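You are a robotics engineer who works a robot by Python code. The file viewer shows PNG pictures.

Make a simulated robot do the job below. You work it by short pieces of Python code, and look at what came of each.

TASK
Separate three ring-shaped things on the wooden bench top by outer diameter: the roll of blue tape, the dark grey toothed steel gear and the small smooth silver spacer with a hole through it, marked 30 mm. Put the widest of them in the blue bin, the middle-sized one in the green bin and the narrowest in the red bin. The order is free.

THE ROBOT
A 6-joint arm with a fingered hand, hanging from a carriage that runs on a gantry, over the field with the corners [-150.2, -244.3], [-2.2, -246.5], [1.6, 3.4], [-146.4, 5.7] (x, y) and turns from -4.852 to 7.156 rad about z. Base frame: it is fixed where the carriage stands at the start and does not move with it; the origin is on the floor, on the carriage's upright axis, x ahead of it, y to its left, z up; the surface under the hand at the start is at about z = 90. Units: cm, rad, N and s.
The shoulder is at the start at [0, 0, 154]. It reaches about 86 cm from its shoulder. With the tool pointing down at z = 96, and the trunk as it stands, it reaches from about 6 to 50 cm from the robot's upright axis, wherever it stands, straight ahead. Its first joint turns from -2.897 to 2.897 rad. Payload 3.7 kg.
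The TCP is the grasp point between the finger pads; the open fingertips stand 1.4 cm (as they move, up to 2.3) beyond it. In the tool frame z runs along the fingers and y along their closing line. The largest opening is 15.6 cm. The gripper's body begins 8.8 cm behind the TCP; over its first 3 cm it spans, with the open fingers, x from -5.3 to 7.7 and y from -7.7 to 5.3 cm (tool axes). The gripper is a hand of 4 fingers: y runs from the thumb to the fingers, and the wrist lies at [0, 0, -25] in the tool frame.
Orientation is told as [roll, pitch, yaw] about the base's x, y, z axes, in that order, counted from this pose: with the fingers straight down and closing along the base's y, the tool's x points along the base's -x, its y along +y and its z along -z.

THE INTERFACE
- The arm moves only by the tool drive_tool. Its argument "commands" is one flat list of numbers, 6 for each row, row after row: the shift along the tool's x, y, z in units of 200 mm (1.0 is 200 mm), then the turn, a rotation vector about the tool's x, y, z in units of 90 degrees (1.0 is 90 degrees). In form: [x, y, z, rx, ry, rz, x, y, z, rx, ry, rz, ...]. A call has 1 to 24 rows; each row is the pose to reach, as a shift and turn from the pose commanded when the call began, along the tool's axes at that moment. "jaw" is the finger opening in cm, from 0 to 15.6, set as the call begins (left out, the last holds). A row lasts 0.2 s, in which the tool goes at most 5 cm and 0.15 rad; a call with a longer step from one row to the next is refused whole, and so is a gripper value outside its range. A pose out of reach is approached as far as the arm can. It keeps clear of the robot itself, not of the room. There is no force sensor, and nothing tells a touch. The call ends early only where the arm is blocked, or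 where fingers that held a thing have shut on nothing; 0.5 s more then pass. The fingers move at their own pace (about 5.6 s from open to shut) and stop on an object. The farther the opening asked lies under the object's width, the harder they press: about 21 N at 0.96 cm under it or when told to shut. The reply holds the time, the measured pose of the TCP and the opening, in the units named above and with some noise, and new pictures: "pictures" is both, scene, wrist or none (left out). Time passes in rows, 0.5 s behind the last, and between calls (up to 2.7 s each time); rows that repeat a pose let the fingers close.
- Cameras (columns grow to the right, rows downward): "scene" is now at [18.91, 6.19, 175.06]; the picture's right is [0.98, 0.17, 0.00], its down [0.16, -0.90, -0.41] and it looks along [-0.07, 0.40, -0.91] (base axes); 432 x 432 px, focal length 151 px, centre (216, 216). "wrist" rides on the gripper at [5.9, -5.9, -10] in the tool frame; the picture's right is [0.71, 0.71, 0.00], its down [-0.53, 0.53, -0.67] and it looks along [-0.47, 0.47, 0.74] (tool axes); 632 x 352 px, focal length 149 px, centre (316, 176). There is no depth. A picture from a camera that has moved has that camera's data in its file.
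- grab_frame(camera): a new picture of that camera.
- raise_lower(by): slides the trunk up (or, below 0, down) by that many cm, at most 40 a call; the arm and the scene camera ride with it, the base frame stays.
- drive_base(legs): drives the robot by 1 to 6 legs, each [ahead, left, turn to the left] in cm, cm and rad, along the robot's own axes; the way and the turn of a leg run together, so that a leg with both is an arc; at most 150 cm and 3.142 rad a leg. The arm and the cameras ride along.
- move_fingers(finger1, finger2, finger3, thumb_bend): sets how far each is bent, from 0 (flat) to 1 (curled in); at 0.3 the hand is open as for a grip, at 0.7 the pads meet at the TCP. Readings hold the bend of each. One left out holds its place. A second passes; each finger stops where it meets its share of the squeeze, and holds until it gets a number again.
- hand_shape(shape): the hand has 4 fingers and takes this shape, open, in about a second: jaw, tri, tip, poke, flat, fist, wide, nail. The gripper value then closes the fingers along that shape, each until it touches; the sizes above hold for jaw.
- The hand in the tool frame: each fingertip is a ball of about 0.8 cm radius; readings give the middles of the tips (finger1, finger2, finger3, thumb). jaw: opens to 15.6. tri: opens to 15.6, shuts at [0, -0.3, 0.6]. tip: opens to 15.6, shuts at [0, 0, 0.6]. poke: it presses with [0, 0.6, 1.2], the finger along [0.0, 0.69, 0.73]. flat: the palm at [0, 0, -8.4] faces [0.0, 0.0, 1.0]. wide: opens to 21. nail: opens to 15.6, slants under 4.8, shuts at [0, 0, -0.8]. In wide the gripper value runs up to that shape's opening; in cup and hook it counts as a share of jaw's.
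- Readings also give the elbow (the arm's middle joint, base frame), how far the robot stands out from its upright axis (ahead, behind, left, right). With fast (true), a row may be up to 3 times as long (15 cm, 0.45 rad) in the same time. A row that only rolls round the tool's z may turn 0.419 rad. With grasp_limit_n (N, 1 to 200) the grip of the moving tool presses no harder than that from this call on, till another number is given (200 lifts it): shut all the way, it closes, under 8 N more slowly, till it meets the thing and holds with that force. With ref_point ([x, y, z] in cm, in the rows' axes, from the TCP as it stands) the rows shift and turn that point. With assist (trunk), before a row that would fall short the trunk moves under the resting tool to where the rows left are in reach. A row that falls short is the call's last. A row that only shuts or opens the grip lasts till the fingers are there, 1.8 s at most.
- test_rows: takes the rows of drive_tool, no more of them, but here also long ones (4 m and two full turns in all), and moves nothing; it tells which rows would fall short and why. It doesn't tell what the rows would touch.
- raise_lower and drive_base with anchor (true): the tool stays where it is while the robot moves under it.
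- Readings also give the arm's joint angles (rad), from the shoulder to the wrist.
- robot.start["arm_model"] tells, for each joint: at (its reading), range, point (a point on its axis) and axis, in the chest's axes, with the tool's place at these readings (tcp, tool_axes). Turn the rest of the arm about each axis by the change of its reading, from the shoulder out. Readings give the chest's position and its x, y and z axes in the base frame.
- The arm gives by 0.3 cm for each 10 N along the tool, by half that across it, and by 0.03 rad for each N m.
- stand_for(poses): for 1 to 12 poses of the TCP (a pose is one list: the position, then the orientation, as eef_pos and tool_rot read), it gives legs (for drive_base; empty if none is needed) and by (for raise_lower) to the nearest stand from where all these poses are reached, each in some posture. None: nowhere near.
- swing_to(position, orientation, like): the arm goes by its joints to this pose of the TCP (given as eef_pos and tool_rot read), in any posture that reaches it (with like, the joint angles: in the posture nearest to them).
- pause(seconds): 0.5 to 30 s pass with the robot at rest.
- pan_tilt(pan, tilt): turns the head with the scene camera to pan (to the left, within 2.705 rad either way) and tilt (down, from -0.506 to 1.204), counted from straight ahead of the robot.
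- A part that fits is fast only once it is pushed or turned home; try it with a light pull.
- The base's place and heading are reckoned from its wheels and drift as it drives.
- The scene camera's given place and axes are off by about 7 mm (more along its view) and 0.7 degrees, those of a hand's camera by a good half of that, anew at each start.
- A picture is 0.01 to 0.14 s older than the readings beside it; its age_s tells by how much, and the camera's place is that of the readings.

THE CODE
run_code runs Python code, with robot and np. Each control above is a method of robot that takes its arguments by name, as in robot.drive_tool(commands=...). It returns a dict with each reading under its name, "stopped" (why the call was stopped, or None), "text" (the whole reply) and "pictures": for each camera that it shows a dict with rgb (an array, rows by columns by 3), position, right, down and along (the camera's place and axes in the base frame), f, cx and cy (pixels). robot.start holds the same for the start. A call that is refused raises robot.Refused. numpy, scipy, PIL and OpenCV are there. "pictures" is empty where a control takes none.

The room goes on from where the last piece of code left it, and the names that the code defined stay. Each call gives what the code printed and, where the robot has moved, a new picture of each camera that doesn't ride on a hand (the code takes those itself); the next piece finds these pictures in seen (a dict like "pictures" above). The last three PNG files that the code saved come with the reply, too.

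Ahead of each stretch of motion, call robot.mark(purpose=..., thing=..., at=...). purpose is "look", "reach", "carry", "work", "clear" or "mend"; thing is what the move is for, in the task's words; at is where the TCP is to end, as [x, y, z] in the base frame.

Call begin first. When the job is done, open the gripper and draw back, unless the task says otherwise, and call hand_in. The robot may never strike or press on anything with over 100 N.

Request:
begin()

```text
The code runs in /workdir/runs/start0.
t: 0.0
eef_pos: [-2.92, 34.21, 98.86]
tool_rot: [-0.001, 0.0, -0.001]
finger_gap: 15.58
shape: jaw
bend: [0.3, 0.3, 0.3, 0.3]
fingertips: [[8.64, 0.05, 0.58], [-0.05, 8.58, 0.58], [-8.6, -0.06, 0.66], [0.06, -8.57, 0.58]]
joint angles: [-1.658, 0.126, 0.0, 1.693, 0.0, -1.819, 0.087]
elbow: [-0.59, 7.82, 120.76]
trunk travel left (down, up): [-60.7, 7.2]
robot x, y, heading: [-0.18, 0.1, -0.002]
stands out: [23.2, 12.4, 43.7, 9.4]
chest position: [-0.08, 0.04, 153.97]
chest axes: [[1.0, 0.0, 0.0], [0.0, 1.0, 0.0], [0.0, 0.0, 1.0]]
head pan, tilt: [1.745, 1.15]
at 0 s; pictures: scene
```

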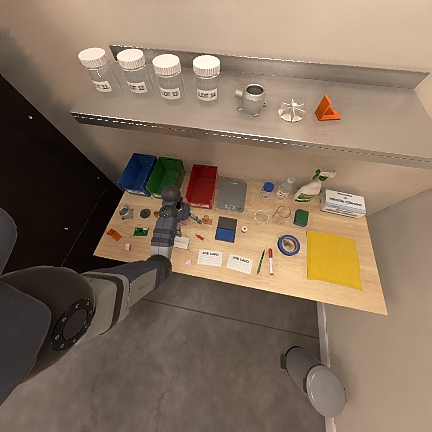

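```python
from PIL import Image
import json
s=robot.start
print({k:v for k,v in s.items() if k not in('pictures','text')})
sc=robot.grab_frame(camera='scene')['pictures']['scene']
wr=robot.grab_frame(camera='wrist')['pictures']['wrist']
for p in (sc,wr): print({k:v for k,v in p.items() if k!='rgb'})
Image.fromarray(sc['rgb'][130:330,80:400]).resize((1600,1000),Image.LANCZOS).save('sc.png')
Image.fromarray(wr['rgb']).resize((632*2+316,352*2+176),Image.LANCZOS).save('wr.png')
```

```text
{'stopped': None, 't': 0.0, 'eef_pos': [-2.92, 34.21, 98.86], 'tool_rot': [-0.001, 0.0, -0.001], 'finger_gap': 15.58, 'shape': 'jaw', 'bend': [0.3, 0.3, 0.3, 0.3], 'fingertips': [[8.64, 0.05, 0.58], [-0.05, 8.58, 0.58], [-8.6, -0.06, 0.66], [0.06, -8.57, 0.58]], 'joint angles': [-1.658, 0.126, 0.0, 1.693, 0.0, -1.819, 0.087], 'elbow': [-0.59, 7.82, 120.76], 'trunk travel left (down, up)': [-60.7, 7.2], 'robot x, y, heading': [-0.18, 0.1, -0.002], 'stands out': [23.2, 12.4, 43.7, 9.4], 'chest position': [-0.08, 0.04, 153.97], 'chest axes': [[1.0, 0.0, 0.0], [0.0, 1.0, 0.0], [0.0, 0.0, 1.0]], 'head pan, tilt': [1.745, 1.15], 'arm_model': {'at': [-1.65719, 0.12479, 0.0, 1.69332, -0.00052, -1.81811, 0.08692], 'range': [[-2.86234, 2.86234], [-1.15192, 2.16421], [0.0, 0.0], [0.03491, 2.56563], [-1.46608, 1.46608], [-2.00713, 2.00713], [-3.00197, 3.00197]], 'point': [[0.0, 0.0, 9.84], [0.0, 0.0, 0.0], [-0.11, 1.26, -10.1], [-0.67, 7.68, -33.24], [-2.35, 27.13, -31.93], [-2.97, 34.19, -30.14], [-2.97, 34.19, -37.14]], 'axis': [[0.0, 0.0, -1.0], [0.9963, 0.0864, 0.0], [0.0, 0.0, 0.0], [0.9963, 0.0864, 0.0], [-0.0211, 0.244, -0.9696], [0.9962, 0.0869, 0.0001], [0.0001, 0.0001, -1.0]], 'slides': [False, False, False, False, False, False, False], 'tcp': [-2.96, 34.2, -55.17], 'tool_axes': [[-1.0, -0.0001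, -0.0001], [-0.0001, 1.0, 0.0001], [0.0001, 0.0001, -1.0]]}}
{'position': array([ 18.91,   6.19, 175.06]), 'right': array([0.9849, 0.1733, 0.    ]), 'down': array([ 0.1583, -0.8992, -0.408 ]), 'along': array([-0.0707,  0.4018, -0.913 ]), 'f': 151.1, 'cx': 216.0, 'cy': 216.0, 'age_s': 0.024}
{'position': array([ -8.86,  28.2 , 108.76]), 'right': array([-0.7063,  0.708 , -0.0008]), 'down': array([0.5265, 0.526 , 0.668 ]), 'along': array([ 0.4734,  0.4713, -0.7441]), 'f': 148.7, 'cx': 316.0, 'cy': 176.0, 'age_s': 0.026}
at 0 s; pictures: sc.png, wr.png
```

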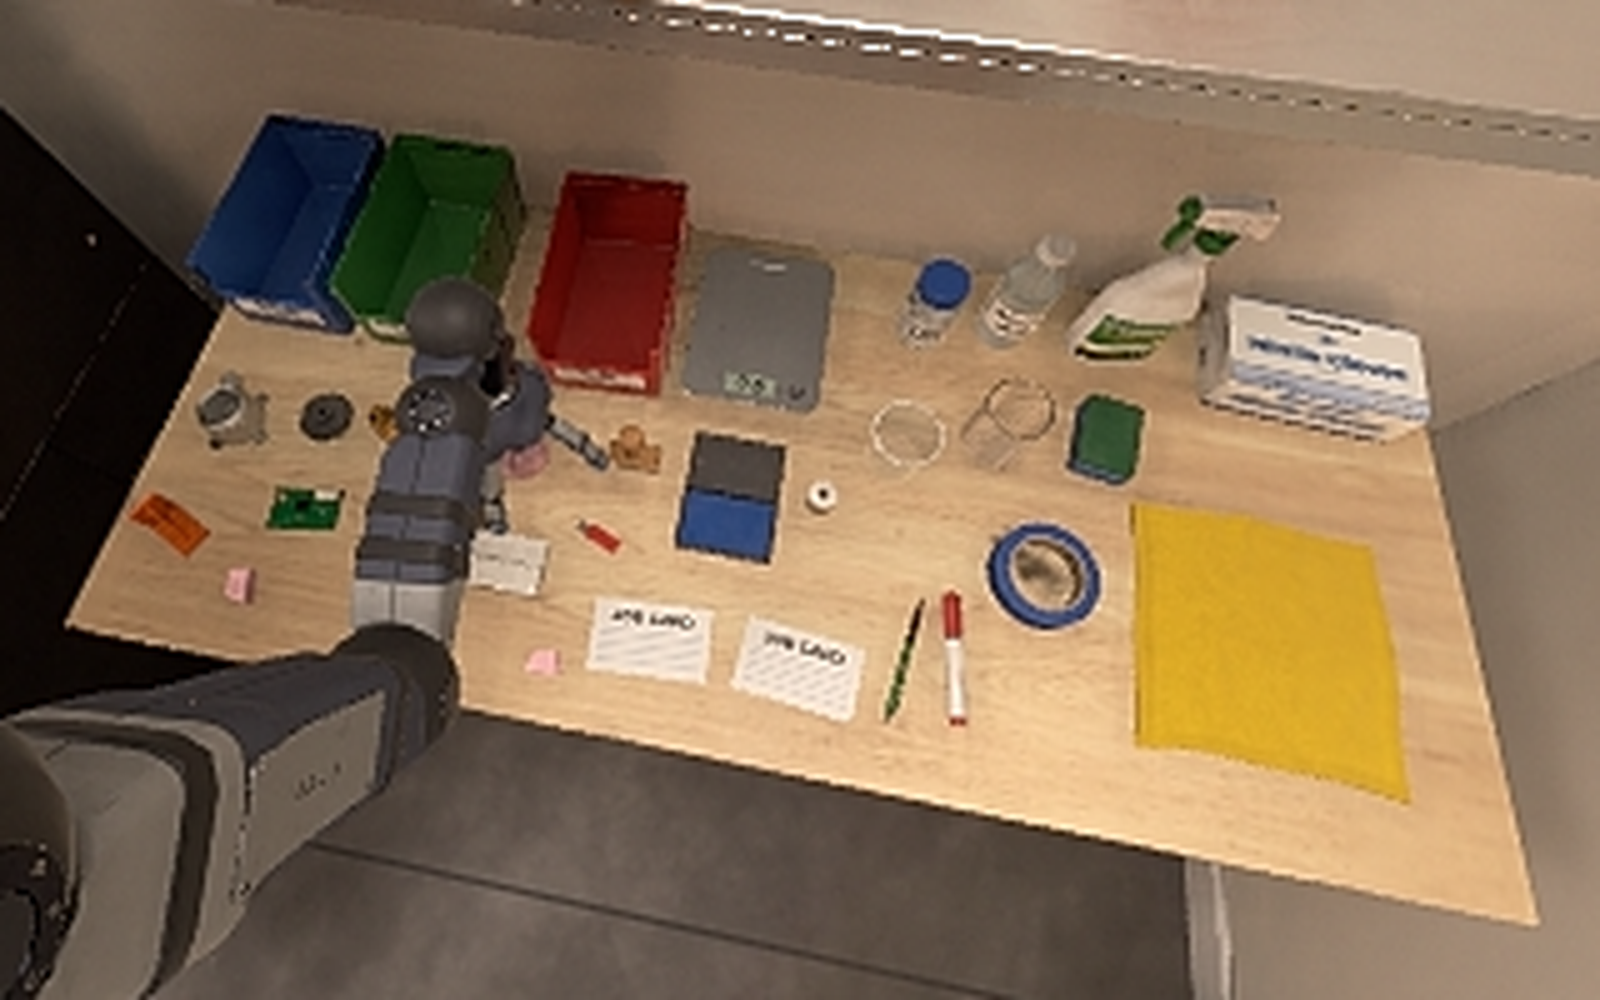

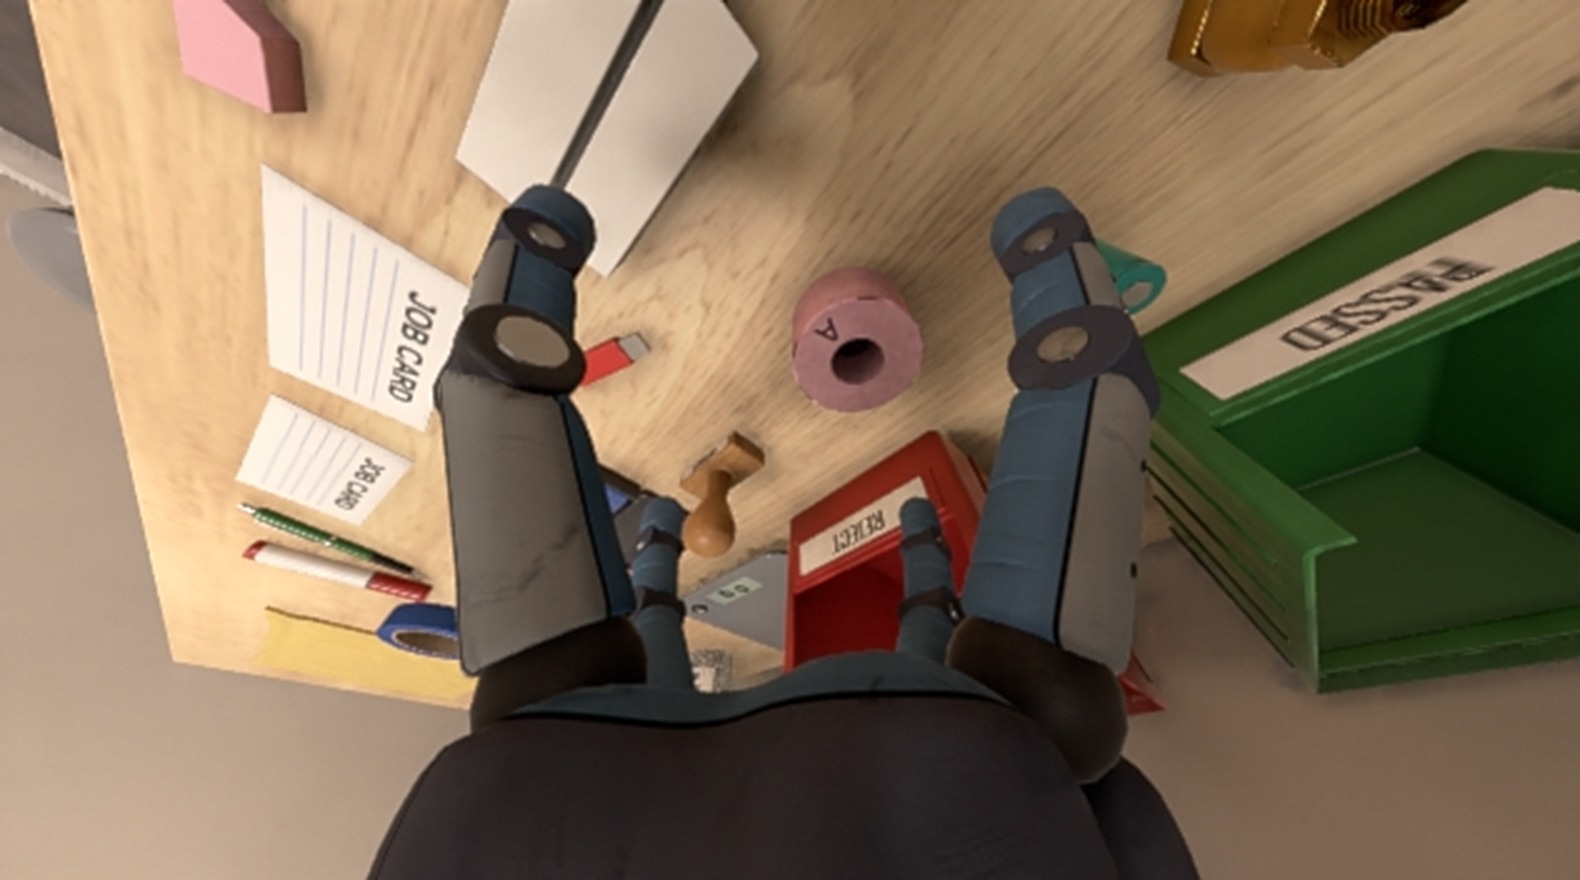

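```python
def avg(cam,n=8):
    ps=[robot.grab_frame(camera=cam)['pictures'][cam] for _ in range(n)]
    p=dict(ps[0]); p['rgb']=np.mean([q['rgb'].astype(float) for q in ps],0).round().astype(np.uint8)
    for k in ('position','right','down','along'): p[k]=np.mean([q[k] for q in ps],0)
    return p
def ray(p,u,v): return np.array(p['along'])+np.array(p['right'])*(u-p['cx'])/p['f']+np.array(p['down'])*(v-p['cy'])/p['f']
def hit(p,u,v,z):
    d=ray(p,u,v); o=np.array(p['position']); return o+d*(z-o[2])/d[2]
def proj(p,X):
    d=np.array(X,float)-p['position']; w=d@p['along']
    return np.stack([p['cx']+p['f']*(d@p['right'])/w, p['cy']+p['f']*(d@p['down'])/w],-1)
def crop(p,u0,v0,u1,v1,k,name):
    Image.fromarray(p['rgb'][v0:v1,u0:u1]).resize(((u1-u0)*k,(v1-v0)*k),Image.BICUBIC).save(name)
np.set_printoptions(precision=2,suppress=True)
sc0=avg('scene'); wr0=avg('wrist',4)
crop(sc0,100,145,230,255,10,'a.png'); crop(sc0,210,195,320,275,12,'b.png'); crop(sc0,0,0,432,432,3,'c.png')
f=lambda u,v,z:hit(sc0,80+u/5,130+v/5,z)
for n,a in dict(gear=(326,416,91),spacer=(821,496,92),tape=(1045,575,92),tl=(988,573,92),tr=(1102,578,92),gl=(300,416,91),gr=(353,416,91),c1=(67,626,90),c2=(1537,922,90),c3=(1430,430,90),pink=(525,460,92)).items(): print(n,f(*a))
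```

```text
gear [-30.77  37.5   91.  ]
spacer [30.02 37.32 92.  ]
tape [55.4  32.41 92.  ]
tl [49.17 31.54 92.  ]
tr [61.61 33.16 92.  ]
gl [-33.92  36.95  91.  ]
gr [-27.5   38.08  91.  ]
c1 [-50.28   8.52  90.  ]
c2 [101.87   7.11  90.  ]
c3 [103.41  59.65  90.  ]
pink [-4.91 35.74 92.  ]
at 0 s; pictures: a.png, b.png, c.png
```

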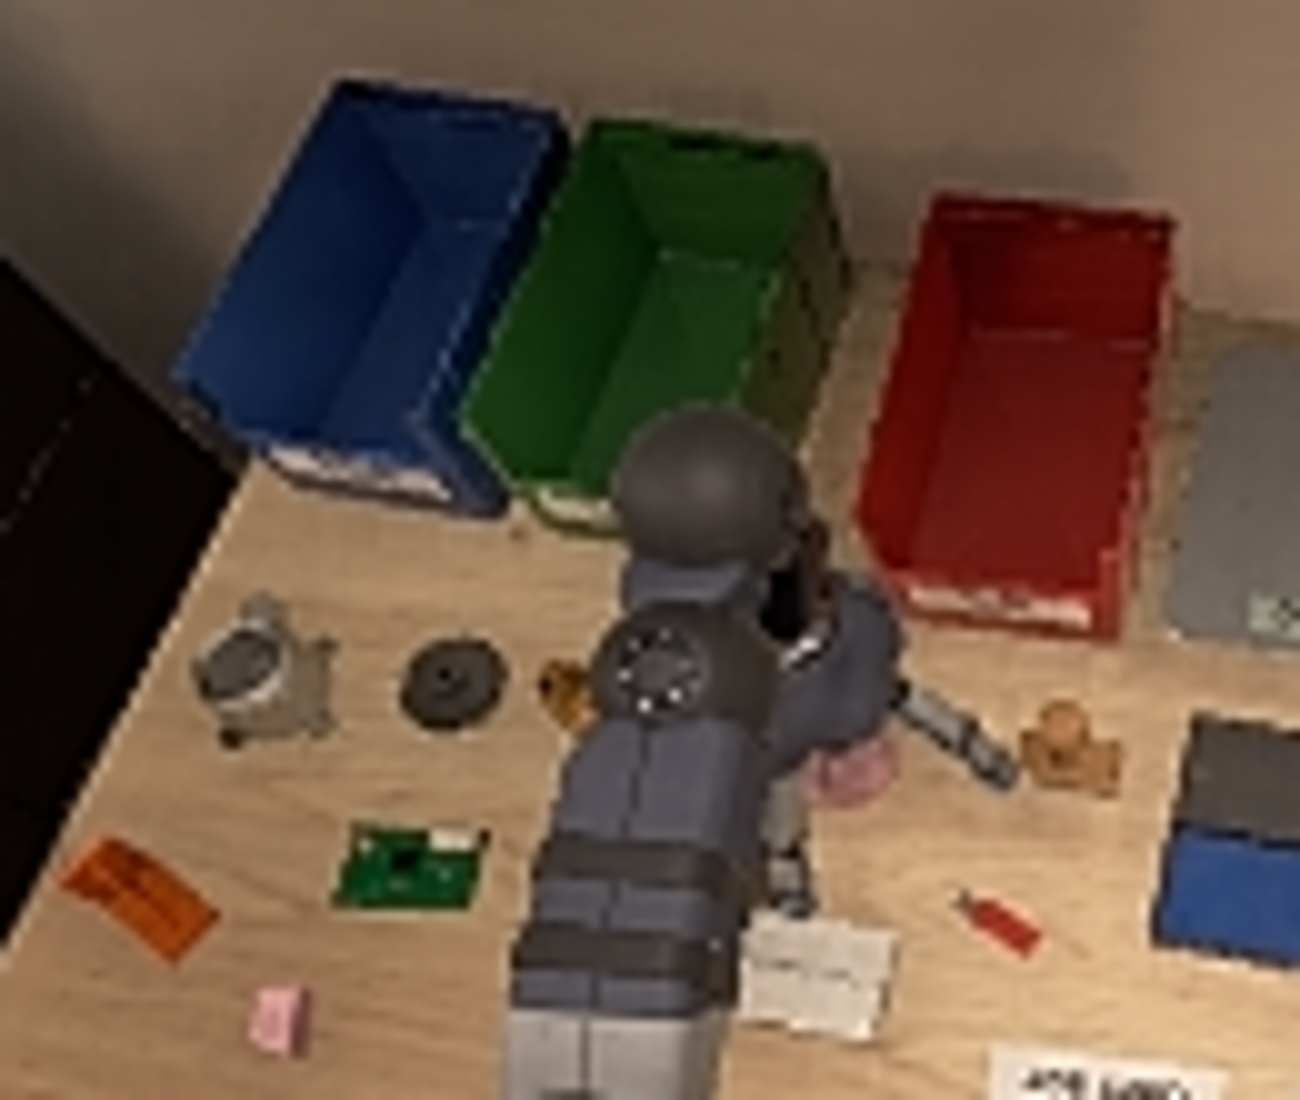

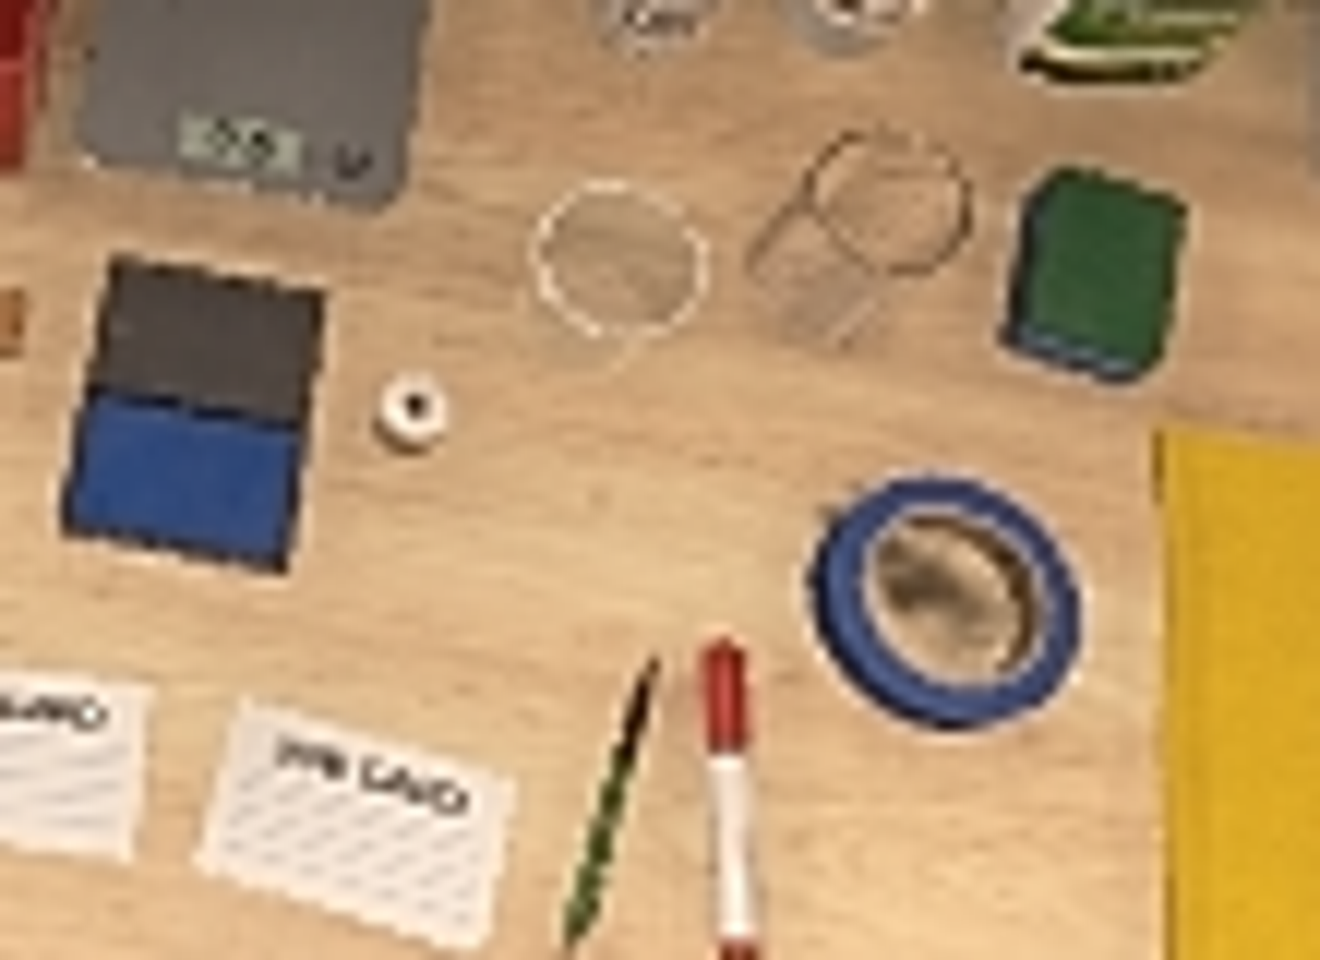

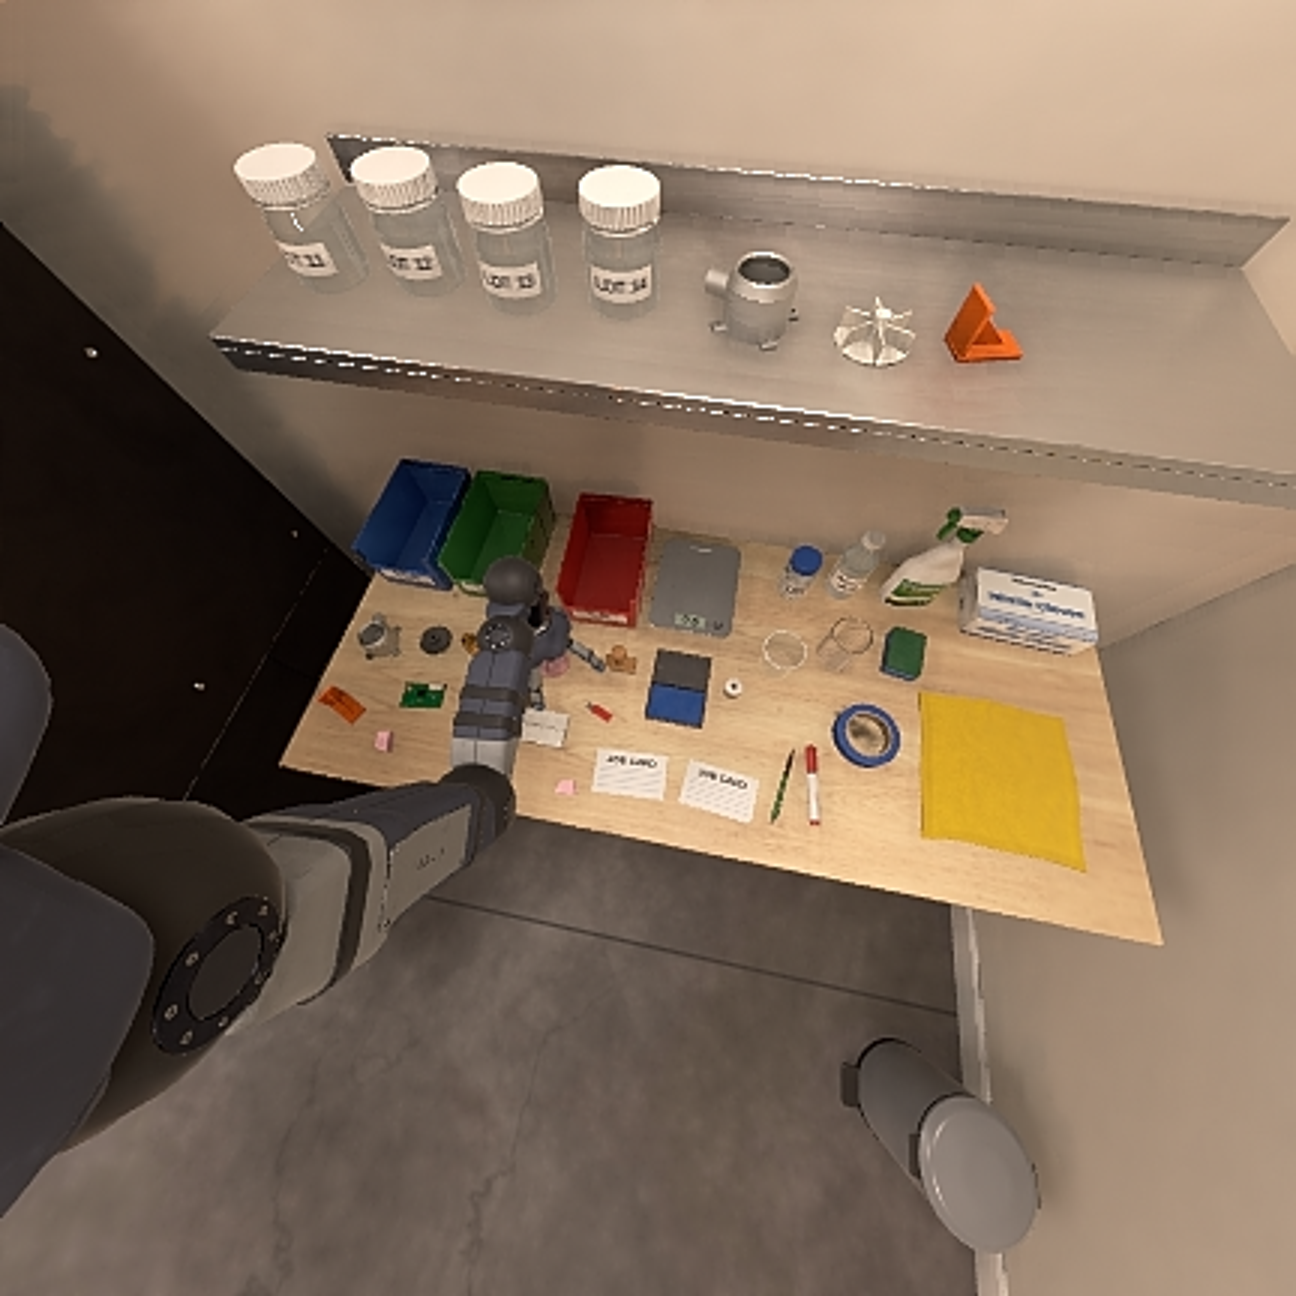

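```python
def tri(obs):
    A=np.zeros((3,3));b=np.zeros(3)
    for p,u,v in obs:
        d=ray(p,u,v);d/=np.linalg.norm(d);M=np.eye(3)-np.outer(d,d);A+=M;b+=M@p['position']
    X=np.linalg.solve(A,b)
    return X,[proj(p,X)-[u,v] for p,u,v in obs]
A=lambda u,v:(sc0,100+u/10,145+v/10)
W=lambda u,v:(wr0,u/2.5,v/2.5)
S=lambda u,v:(sc0,80+u/5,130+v/5)
print('green top back right',tri([A(818,148),W(1320,692)]))
print('red top back left',tri([A(935,195),W(1165,710)]))
print('red bottom front left',tri([A(900,622),W(935,430)]))
print('red bottom front right',tri([A(1118,640),W(790,520)]))
print('card1 near left',tri([S(586,668),W(261,164)]))
print('card1 near right',tri([S(706,683),W(270,366)]))
print('card1 far right',tri([S(714,610),W(427,431)]))
print('card2 near right',tri([S(852,722),W(235,478)]))
print('card2 far right',tri([S(864,648),W(361,525)]))
print('bench corner',tri([S(1537,922),W(174,660)]))
print('green floor back left',tri([A(660,253),W(1417,450)]))
for z in (101,102,103):
  print(z)
  for n,a in dict(bBL=(335,80),bBR=(560,112),bFL=(175,375),bFR=(410,420),gBL=(595,120),gBR=(818,148),gFL=(462,420),rBL=(935,195),rBR=(1175,218),rFL=(858,520),rFR=(1125,555)).items(): print(n,hit(*A(*a),z))
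for n,a in dict(bFR=(505,520),bFL=(285,490),gFL=(545,528),rFL=(900,622),rFR=(1118,640),back=(870,262),back2=(1250,318)).items(): print(n,hit(*A(*a),90))
for z in (135,140,145,150):
  print(z,[hit(sc0,u/3,v/3,z) for u,v in [(213,335),(1296,470),(1245,266),(700,220)]])
crop(wr0,300,0,632,300,5,'a.png')
```

```text
green top back right (array([-13.95,  72.77, 102.01]), [array([1.34, 0.55]), array([9.36, 1.57])])
red top back left (array([ -5.77,  69.97, 102.22]), [array([1.16, 0.73]), array([6.64, 1.93])])
red bottom front left (array([-4.59, 46.31, 90.34]), [array([0.28, 0.49]), array([2.19, 0.74])])
red bottom front right (array([ 9.21, 47.03, 90.32]), [array([0.24, 1.1 ]), array([2.79, 1.91])])
card1 near left (array([ 7.33, 14.21, 90.21]), [array([ 0.23, -0.19]), array([-1.66, -1.88])])
card1 near right (array([20.22, 14.83, 89.98]), [array([0.  , 0.01]), array([-0.01,  0.03])])
card1 far right (array([19.82, 22.53, 89.88]), [array([-0.11,  0.23]), array([0.68, 0.65])])
card2 near right (array([35.91, 13.41, 89.75]), [array([-0.23,  0.46]), array([1.51, 1.01])])
card2 far right (array([36.61, 21.19, 89.79]), [array([-0.17,  0.48]), array([1.16, 0.86])])
bench corner (array([102.43,   6.56,  89.15]), [array([-0.26,  1.27]), array([1.74, 0.86])])
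green floor back left (array([-28.38,  72.93,  89.55]), [array([1.12, 0.17]), array([ 7.96, -1.6 ])])
101
bBL [-48.33  74.19 101.  ]
bBR [-32.77  74.07 101.  ]
bFL [-48.42  50.15 101.  ]
bFR [-33.43  49.52 101.  ]
gBL [-30.3   73.81 101.  ]
gBR [-15.38  74.   101.  ]
gFL [-30.43  50.05 101.  ]
rBL [ -7.05  71.5  101.  ]
rBR [  8.23  72.29 101.  ]
rFL [ -5.8   47.46 101.  ]
rFR [  9.58  47.85 101.  ]
102
bBL [-47.42  73.27 102.  ]
bBR [-32.07  73.16 102.  ]
bFL [-47.51  49.55 102.  ]
bFR [-32.73  48.94 102.  ]
gBL [-29.63  72.89 102.  ]
gBR [-14.92  73.09 102.  ]
gFL [-29.76  49.46 102.  ]
rBL [ -6.7   70.62 102.  ]
rBR [  8.38  71.4  102.  ]
rFL [ -5.46  46.91 102.  ]
rFR [  9.71  47.29 102.  ]
103
bBL [-46.51  72.35 103.  ]
bBR [-31.38  72.24 103.  ]
bFL [-46.61  48.96 103.  ]
bFR [-32.02  48.35 103.  ]
gBL [-28.97  71.98 103.  ]
gBR [-14.46  72.17 103.  ]
gFL [-29.09  48.87 103.  ]
rBL [ -6.35  69.73 103.  ]
rBR [  8.52  70.51 103.  ]
rFL [ -5.13  46.35 103.  ]
rFR [  9.83  46.72 103.  ]
bFR [-32.18  49.6   90.  ]
bFL [-47.27  49.27  90.  ]
gFL [-29.4   49.47  90.  ]
rFL [-4.95 46.78 90.  ]
rFR [ 8.88 47.92 90.  ]
back [-14.02  74.4   90.  ]
back2 [13.31 74.2  90.  ]
135 [array([-52.49,  60.53, 135.  ]), array([ 86.76,  59.55, 135.  ]), array([ 95.84, 103.87, 135.  ]), array([ 10.77, 102.64, 135.  ])]
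140 [array([-43.58,  53.75, 140.  ]), array([ 78.29,  52.89, 140.  ]), array([ 86.24,  91.68, 140.  ]), array([ 11.79,  90.6 , 140.  ])]
145 [array([-34.67,  46.97, 145.  ]), array([ 69.83,  46.23, 145.  ]), array([ 76.64,  79.48, 145.  ]), array([ 12.81,  78.56, 145.  ])]
150 [array([-25.76,  40.19, 150.  ]), array([ 61.36,  39.57, 150.  ]), array([ 67.03,  67.29, 150.  ]), array([ 13.82,  66.53, 150.  ])]
at 0 s; pictures: a.png
```

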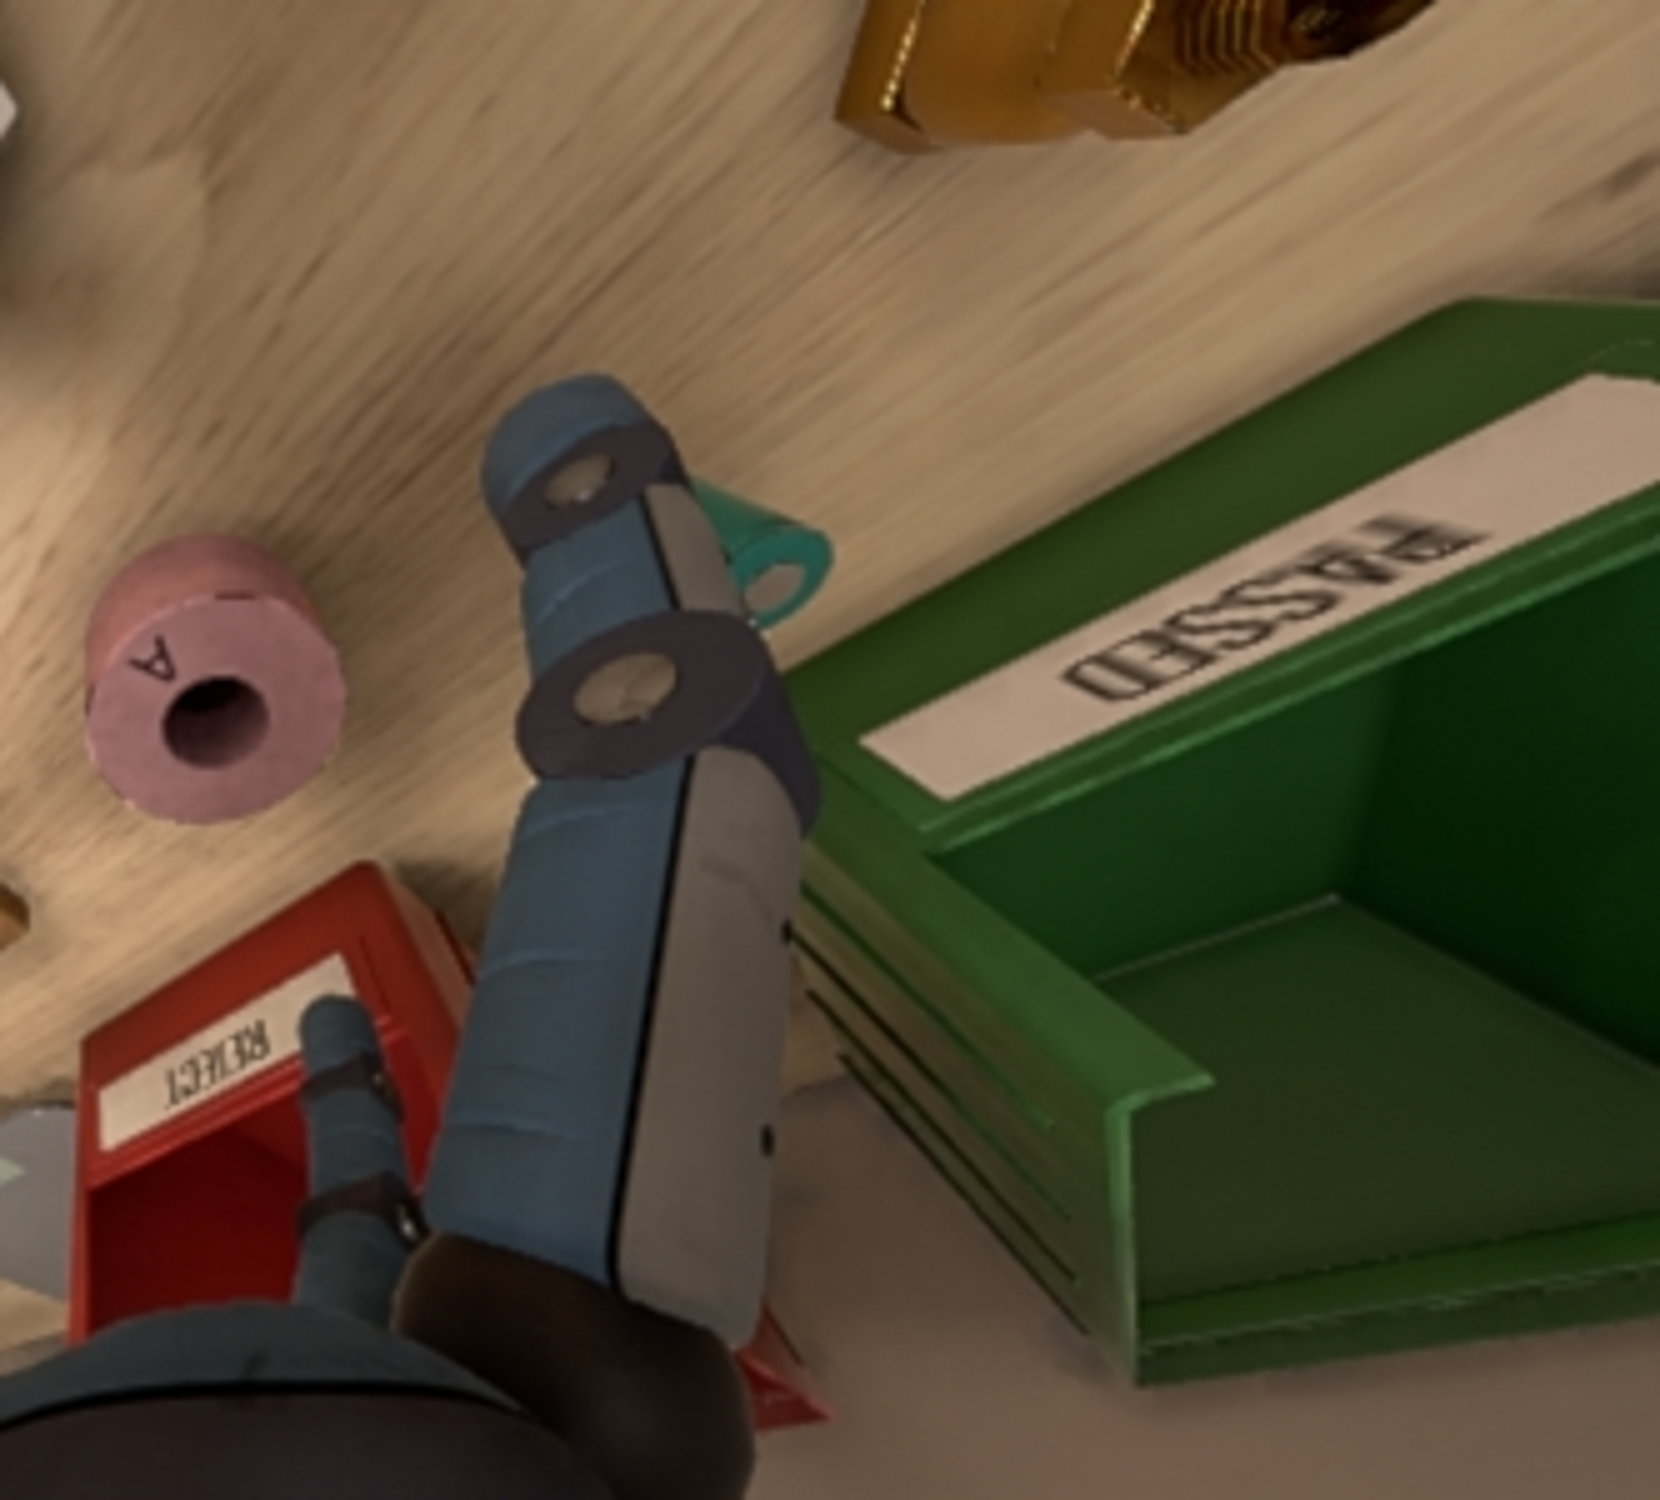

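```python
from scipy.spatial.transform import Rotation as Ro, RotationSpline, Slerp
from scipy.optimize import least_squares
from scipy.interpolate import BSpline
R0=np.diag([-1.,1,-1])
am=s['arm_model']
def fk(q,chest):
    R=np.eye(3);t=np.zeros(3);pts=[]
    for i in range(7):
        a=np.array(am['axis'][i]);p=np.array(am['point'][i]);pts.append(R@p+t+chest)
        if np.linalg.norm(a)<.5: continue
        Ri=Ro.from_rotvec(a/np.linalg.norm(a)*(q[i]-am['at'][i])).as_matrix()
        t=R@(p-Ri@p)+t;R=R@Ri
    return R@np.array(am['tcp'])+t+chest,R@np.array(am['tool_axes']).T,pts
idx=[0,1,3,4,5,6];rg=np.array(am['range'])[idx]
def ik(P,R,chest,q0=None):
    chest=np.array(chest,float)
    if q0 is None:
        q0=np.array(am['at']);q0[0]=-np.arctan2(P[1]-chest[1],P[0]-chest[0]);q0[1]=.6;q0[3]=.9;q0[5]=-1.5
    def full(x): q=np.zeros(7);q[idx]=x;return q
    def f(x):
        p,r,_=fk(full(x),chest);return np.r_[p-P,25*Ro.from_matrix(r@R.T).as_rotvec()]
    o=least_squares(f,np.clip(np.array(q0)[idx],rg[:,0]+1e-3,rg[:,1]-1e-3),bounds=(rg[:,0],rg[:,1]))
    q=full(o.x);return q,np.linalg.norm(o.fun),fk(q,chest)[2][3]
def ori(yaw,lean=0,az=90):
    a=np.radians(az)
    return Ro.from_rotvec(np.radians(lean)*np.array([np.sin(a),-np.cos(a),0])).as_matrix()@Ro.from_euler('z',yaw,degrees=True).as_matrix()@R0
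def state(n=6):
    rs=[robot.grab_frame(camera='wrist') for _ in range(n)]
    m=lambda k:np.mean([r[k] for r in rs],0)
    return m('eef_pos'),Ro.from_euler('xyz',m('tool_rot')).as_matrix()@R0,m('chest position'),m('joint angles')
r=robot.grab_frame(camera='wrist');print(r['text'])
print(ori(0,10,90)[:,2])
print('stamp top',tri([A(1062,720),W(709,532)]))
print('green lip right', hit(wr0,300+930/5,855/5,96), hit(wr0,300+930/5,855/5,97),'flange top',hit(wr0,300+1213/5,1080/5,102),hit(wr0,300+1115/5,1105/5,102),'bottom',hit(wr0,300+1460/5,298/5,90),hit(wr0,300+800/5,665/5,90))
ch=[1.5,3.3,154]
for name,P,R,H in [('sp',[30,37.3,91.5],ori(45),154),('sp hov',[30,37.3,101],ori(45),154),('red hov',[1.8,55,101],ori(45),154),('red',[1.8,55,92],ori(45),145),('red up',[1.8,55,102],ori(45),145),('mid',[20,40,103],ori(20,7,63),145),('tape hov',[53,31,103],ori(-16.5,7,28.5),145),('tape',[55.2,32.4,92],ori(-16.5,7,28.5),132)]:
    print(name,*ik(np.array(P),R,[1.5,3.3,H]))
crop(wr0,130,225,200,280,16,'a.png')
```

```text
taken
[ 0.    0.17 -0.98]
stamp top (array([ 7.61, 38.57, 96.34]), [array([0.07, 1.13]), array([3.4 , 2.72])])
green lip right [-14.71  49.2   96.  ] [-14.25  47.55  97.  ] flange top [-14.37  48.42 102.  ] [-13.22  48.32 102.  ] bottom [-27.34  48.52  90.  ] [-16.12  48.3   90.  ]
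sp [-0.87  0.5   0.    0.85  0.   -1.35 -1.48] 1.9009898701058637e-14 [ 13.85  18.03 125.81]
sp hov [-0.87  0.44  0.    1.31 -0.   -1.75 -1.48] 1.3659915504539796e-11 [ 12.8   16.79 124.77]
red hov [-1.56  0.74  0.    0.77  0.   -1.51 -0.79] 2.473416962870321e-12 [  1.64  28.71 131.22]
red [-1.56  0.74  0.    0.77  0.   -1.51 -0.79] 2.473416962870321e-12 [  1.64  28.71 122.22]
red up [-1.56  0.73  0.    1.15 -0.   -1.89 -0.79] 1.6371064243493942e-14 [  1.64  28.65 122.16]
mid [-1.1   0.31  0.    1.88 -0.   -2.01 -0.81] 2.1467361057156276 [  7.62  15.44 113.7 ]
tape hov [-0.49  0.89  0.    0.86  0.01 -1.63 -0.8 ] 4.458325233312691e-12 [ 26.73  16.89 126.48]
tape [-0.5   1.06  0.    0.59 -0.   -1.52 -0.78] 3.377422786803563e-14 [ 29.    18.19 118.34]
at 0 s; pictures: a.png
```

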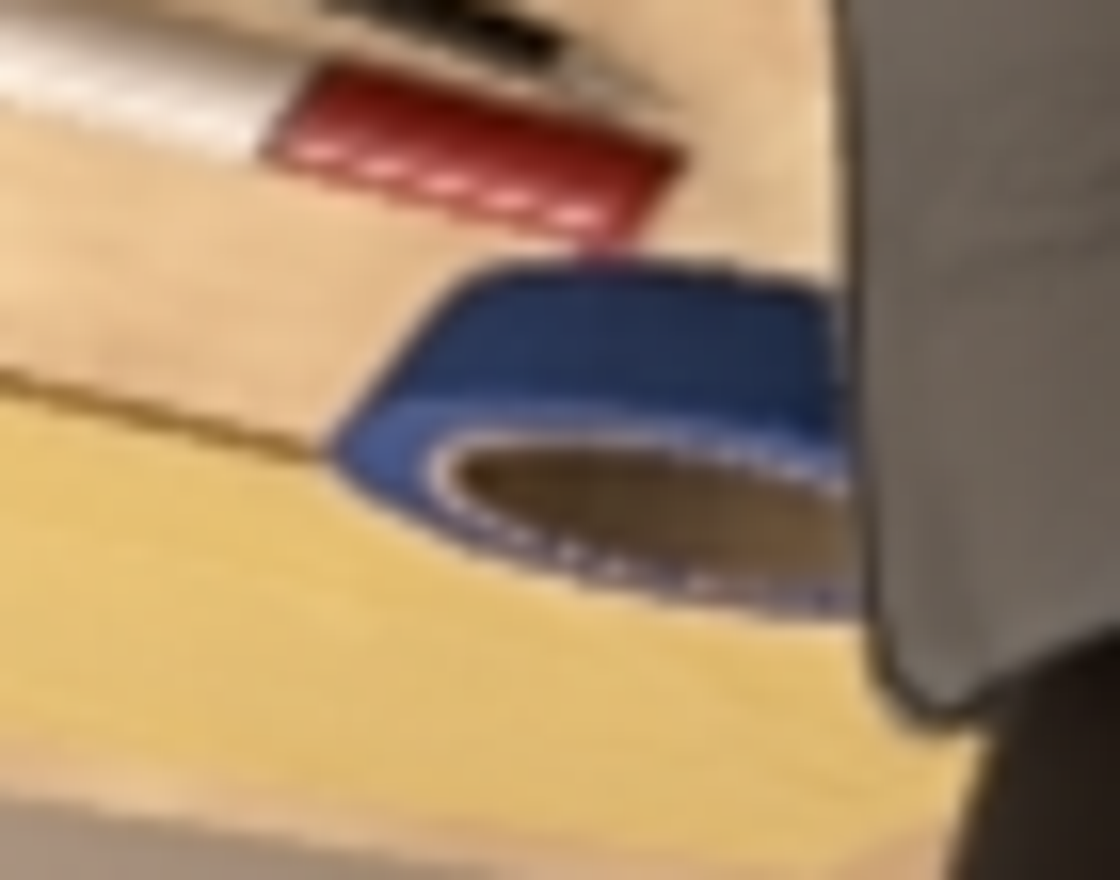

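```python
last=s
def pose(r=None):
    r=r or last
    return np.array(r['eef_pos'],float),Ro.from_euler('xyz',r['tool_rot']).as_matrix()@R0
def show(r):
    print({k:r.get(k) for k in('t','stopped','eef_pos','tool_rot','finger_gap','bend','fingertips','joint angles','chest position','robot x, y, heading')})
def plan(way,R1=None,step=3.6,astep=.11,nmin=2,Rmid=None):
    """way: control points (B-spline; the last is reached)"""
    P0,Rc=pose(); R1=Rc if R1 is None else R1
    C=np.array([P0]+[np.array(w,float) for w in way]);k=min(2,len(C)-1)
    kn=np.r_[[0]*k,np.linspace(0,1,len(C)-k+1),[1]*k]
    X=BSpline(kn,C,k)(np.linspace(0,1,400));L=np.r_[0,np.cumsum(np.linalg.norm(np.diff(X,axis=0),axis=1))]+np.linspace(0,1e-6,400)
    ts=[0]+[m[0] for m in (Rmid or [])]+[1]
    sl=Slerp(ts,Ro.from_matrix(np.array([Rc]+[m[1] for m in (Rmid or [])]+[R1])))
    for n in range(nmin,25):
        t=np.linspace(0,1,n+1);e=.45*t+.55*(3*t**2-2*t**3)
        Ps=np.stack([np.interp(e*L[-1],L,X[:,i]) for i in range(3)],1);Rs=sl(np.clip(e,0,1))
        if np.linalg.norm(np.diff(Ps,axis=0),axis=1).max()<=step and (Rs[1:]*Rs[:-1].inv()).magnitude().max()<=astep: break
    return Ps[1:],Rs.as_matrix()[1:]
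def rows(pl):
    P0,Rc=pose();out=[]
    for P,R in zip(*pl): out+=list(Rc.T@(P-P0)/20)+list(Ro.from_matrix(Rc.T@R).as_rotvec()/(np.pi/2))
    return [float(x) for x in out]
def check(pl,verbose=True):
    q=np.array(last['joint angles']);w=0
    for P,R in zip(*pl):
        q,e,el=ik(P,R,last['chest position'],q);w=max(w,e)
        if verbose: print(P,q,round(e,2),el)
    if verbose: print(robot.test_rows(commands=rows(pl))['text'])
    return w
def go(pl,**kw):
    global last
    last=robot.drive_tool(commands=rows(pl),**kw);show(last);return last
pl=plan([[0,34.5,102],[20,33.5,102],[28.4,34,98]],ori(45))
w=check(pl)
if w<.05:
    robot.mark(purpose='reach',thing='small silver spacer',at=[30,37.3,98])
    go(pl,jaw=6.5,pictures='wrist');wA=last['pictures']['wrist']
    last=robot.drive_base(legs=[[1.5,3.2,0]]);print(last['text'])
    wr1=avg('wrist',4);sc1=avg('scene',6)
    crop(wr1,0,0,632,352,3,'a.png');crop(sc1,100,145,260,275,9,'b.png')
```

```text
[-1.7  34.29 99.85] [-1.62  0.13  0.    1.73  0.   -1.86  0.01] 0.0 [ -0.46   7.86 120.76]
[  0.28  34.32 100.78] [-1.56  0.13  0.    1.76 -0.   -1.89 -0.1 ] 0.0 [ -0.     8.02 120.79]
[  2.89  34.28 101.45] [-1.48  0.14  0.    1.77 -0.   -1.92 -0.24] 0.0 [  0.62   8.2  120.85]
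[  5.94  34.18 101.85] [-1.4   0.15  0.    1.78 -0.   -1.93 -0.4 ] 0.0 [  1.4    8.46 120.94]
[  9.25  34.04 102.  ] [-1.3   0.17  0.    1.76 -0.   -1.93 -0.58] 0.0 [  2.33   8.85 121.09]
[ 12.69  33.88 101.93] [-1.21  0.19  0.    1.72 -0.   -1.91 -0.75] 0.0 [  3.44   9.38 121.34]
[ 16.11  33.78 101.61] [-1.12  0.23  0.    1.66 -0.   -1.89 -0.92] 0.0 [  4.72  10.04 121.7 ]
[ 19.39  33.75 101.05] [-1.05  0.27  0.    1.58 -0.   -1.85 -1.08] 0.0 [  6.13  10.79 122.19]
[ 22.36  33.77 100.3 ] [-0.98  0.31  0.    1.48 -0.   -1.8  -1.22] 0.0 [  7.59  11.56 122.78]
[24.92 33.84 99.46] [-0.93  0.36  0.    1.38 -0.   -1.74 -1.33] 0.0 [  9.    12.31 123.45]
[26.97 33.92 98.65] [-0.9   0.4   0.    1.28 -0.   -1.69 -1.42] 0.0 [ 10.25  12.98 124.14]
[28.4 34.  98. ] [-0.87  0.44  0.    1.2  -0.   -1.64 -1.48] 0.0 [ 11.22  13.51 124.72]
every row is in reach
fingertips at the last pose, as now bent (base frame): [[22.3, 27.9, 97.4], [22.3, 40.1, 97.4], [34.4, 40.1, 97.4], [34.4, 27.9, 97.4]]
{'t': 2.9, 'stopped': None, 'eef_pos': [28.39, 33.94, 98.08], 'tool_rot': [0.005, 0.0, 0.781], 'finger_gap': 6.66, 'bend': [0.53, 0.53, 0.53, 0.53], 'fingertips': [[4.03, -0.04, 0.58], [0.01, 4.01, 0.59], [-4.07, -0.04, 0.7], [-0.03, -4.03, 0.61]], 'joint angles': [-0.881, 0.435, 0.0, 1.208, 0.045, -1.642, -1.518], 'chest position': [-0.09, 0.04, 153.97], 'robot x, y, heading': [-0.18, 0.1, -0.002]}
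t: 3.9
eef_pos: [29.62, 37.02, 98.04]
tool_rot: [0.001, 0.001, 0.787]
finger_gap: 6.66
shape: jaw
bend: [0.53, 0.53, 0.53, 0.53]
fingertips: [[4.12, 0.0, 0.56], [0.01, 4.01, 0.59], [-4.07, -0.04, 0.7], [-0.03, -4.03, 0.61]]
joint angles: [-0.88, 0.435, 0.0, 1.208, 0.031, -1.642, -1.513]
elbow: [12.26, 16.61, 124.68]
trunk travel left (down, up): [-60.7, 7.2]
robot x, y, heading: [1.3, 3.17, 0.005]
stands out: [34.6, 9.4, 40.1, 9.4]
chest position: [1.19, 3.04, 153.93]
chest axes: [[1.0, 0.0, 0.0], [0.0, 1.0, 0.0], [0.0, 0.0, 1.0]]
head pan, tilt: [1.745, 1.15]
at 4 s; pictures: scene, a.png, b.png
```

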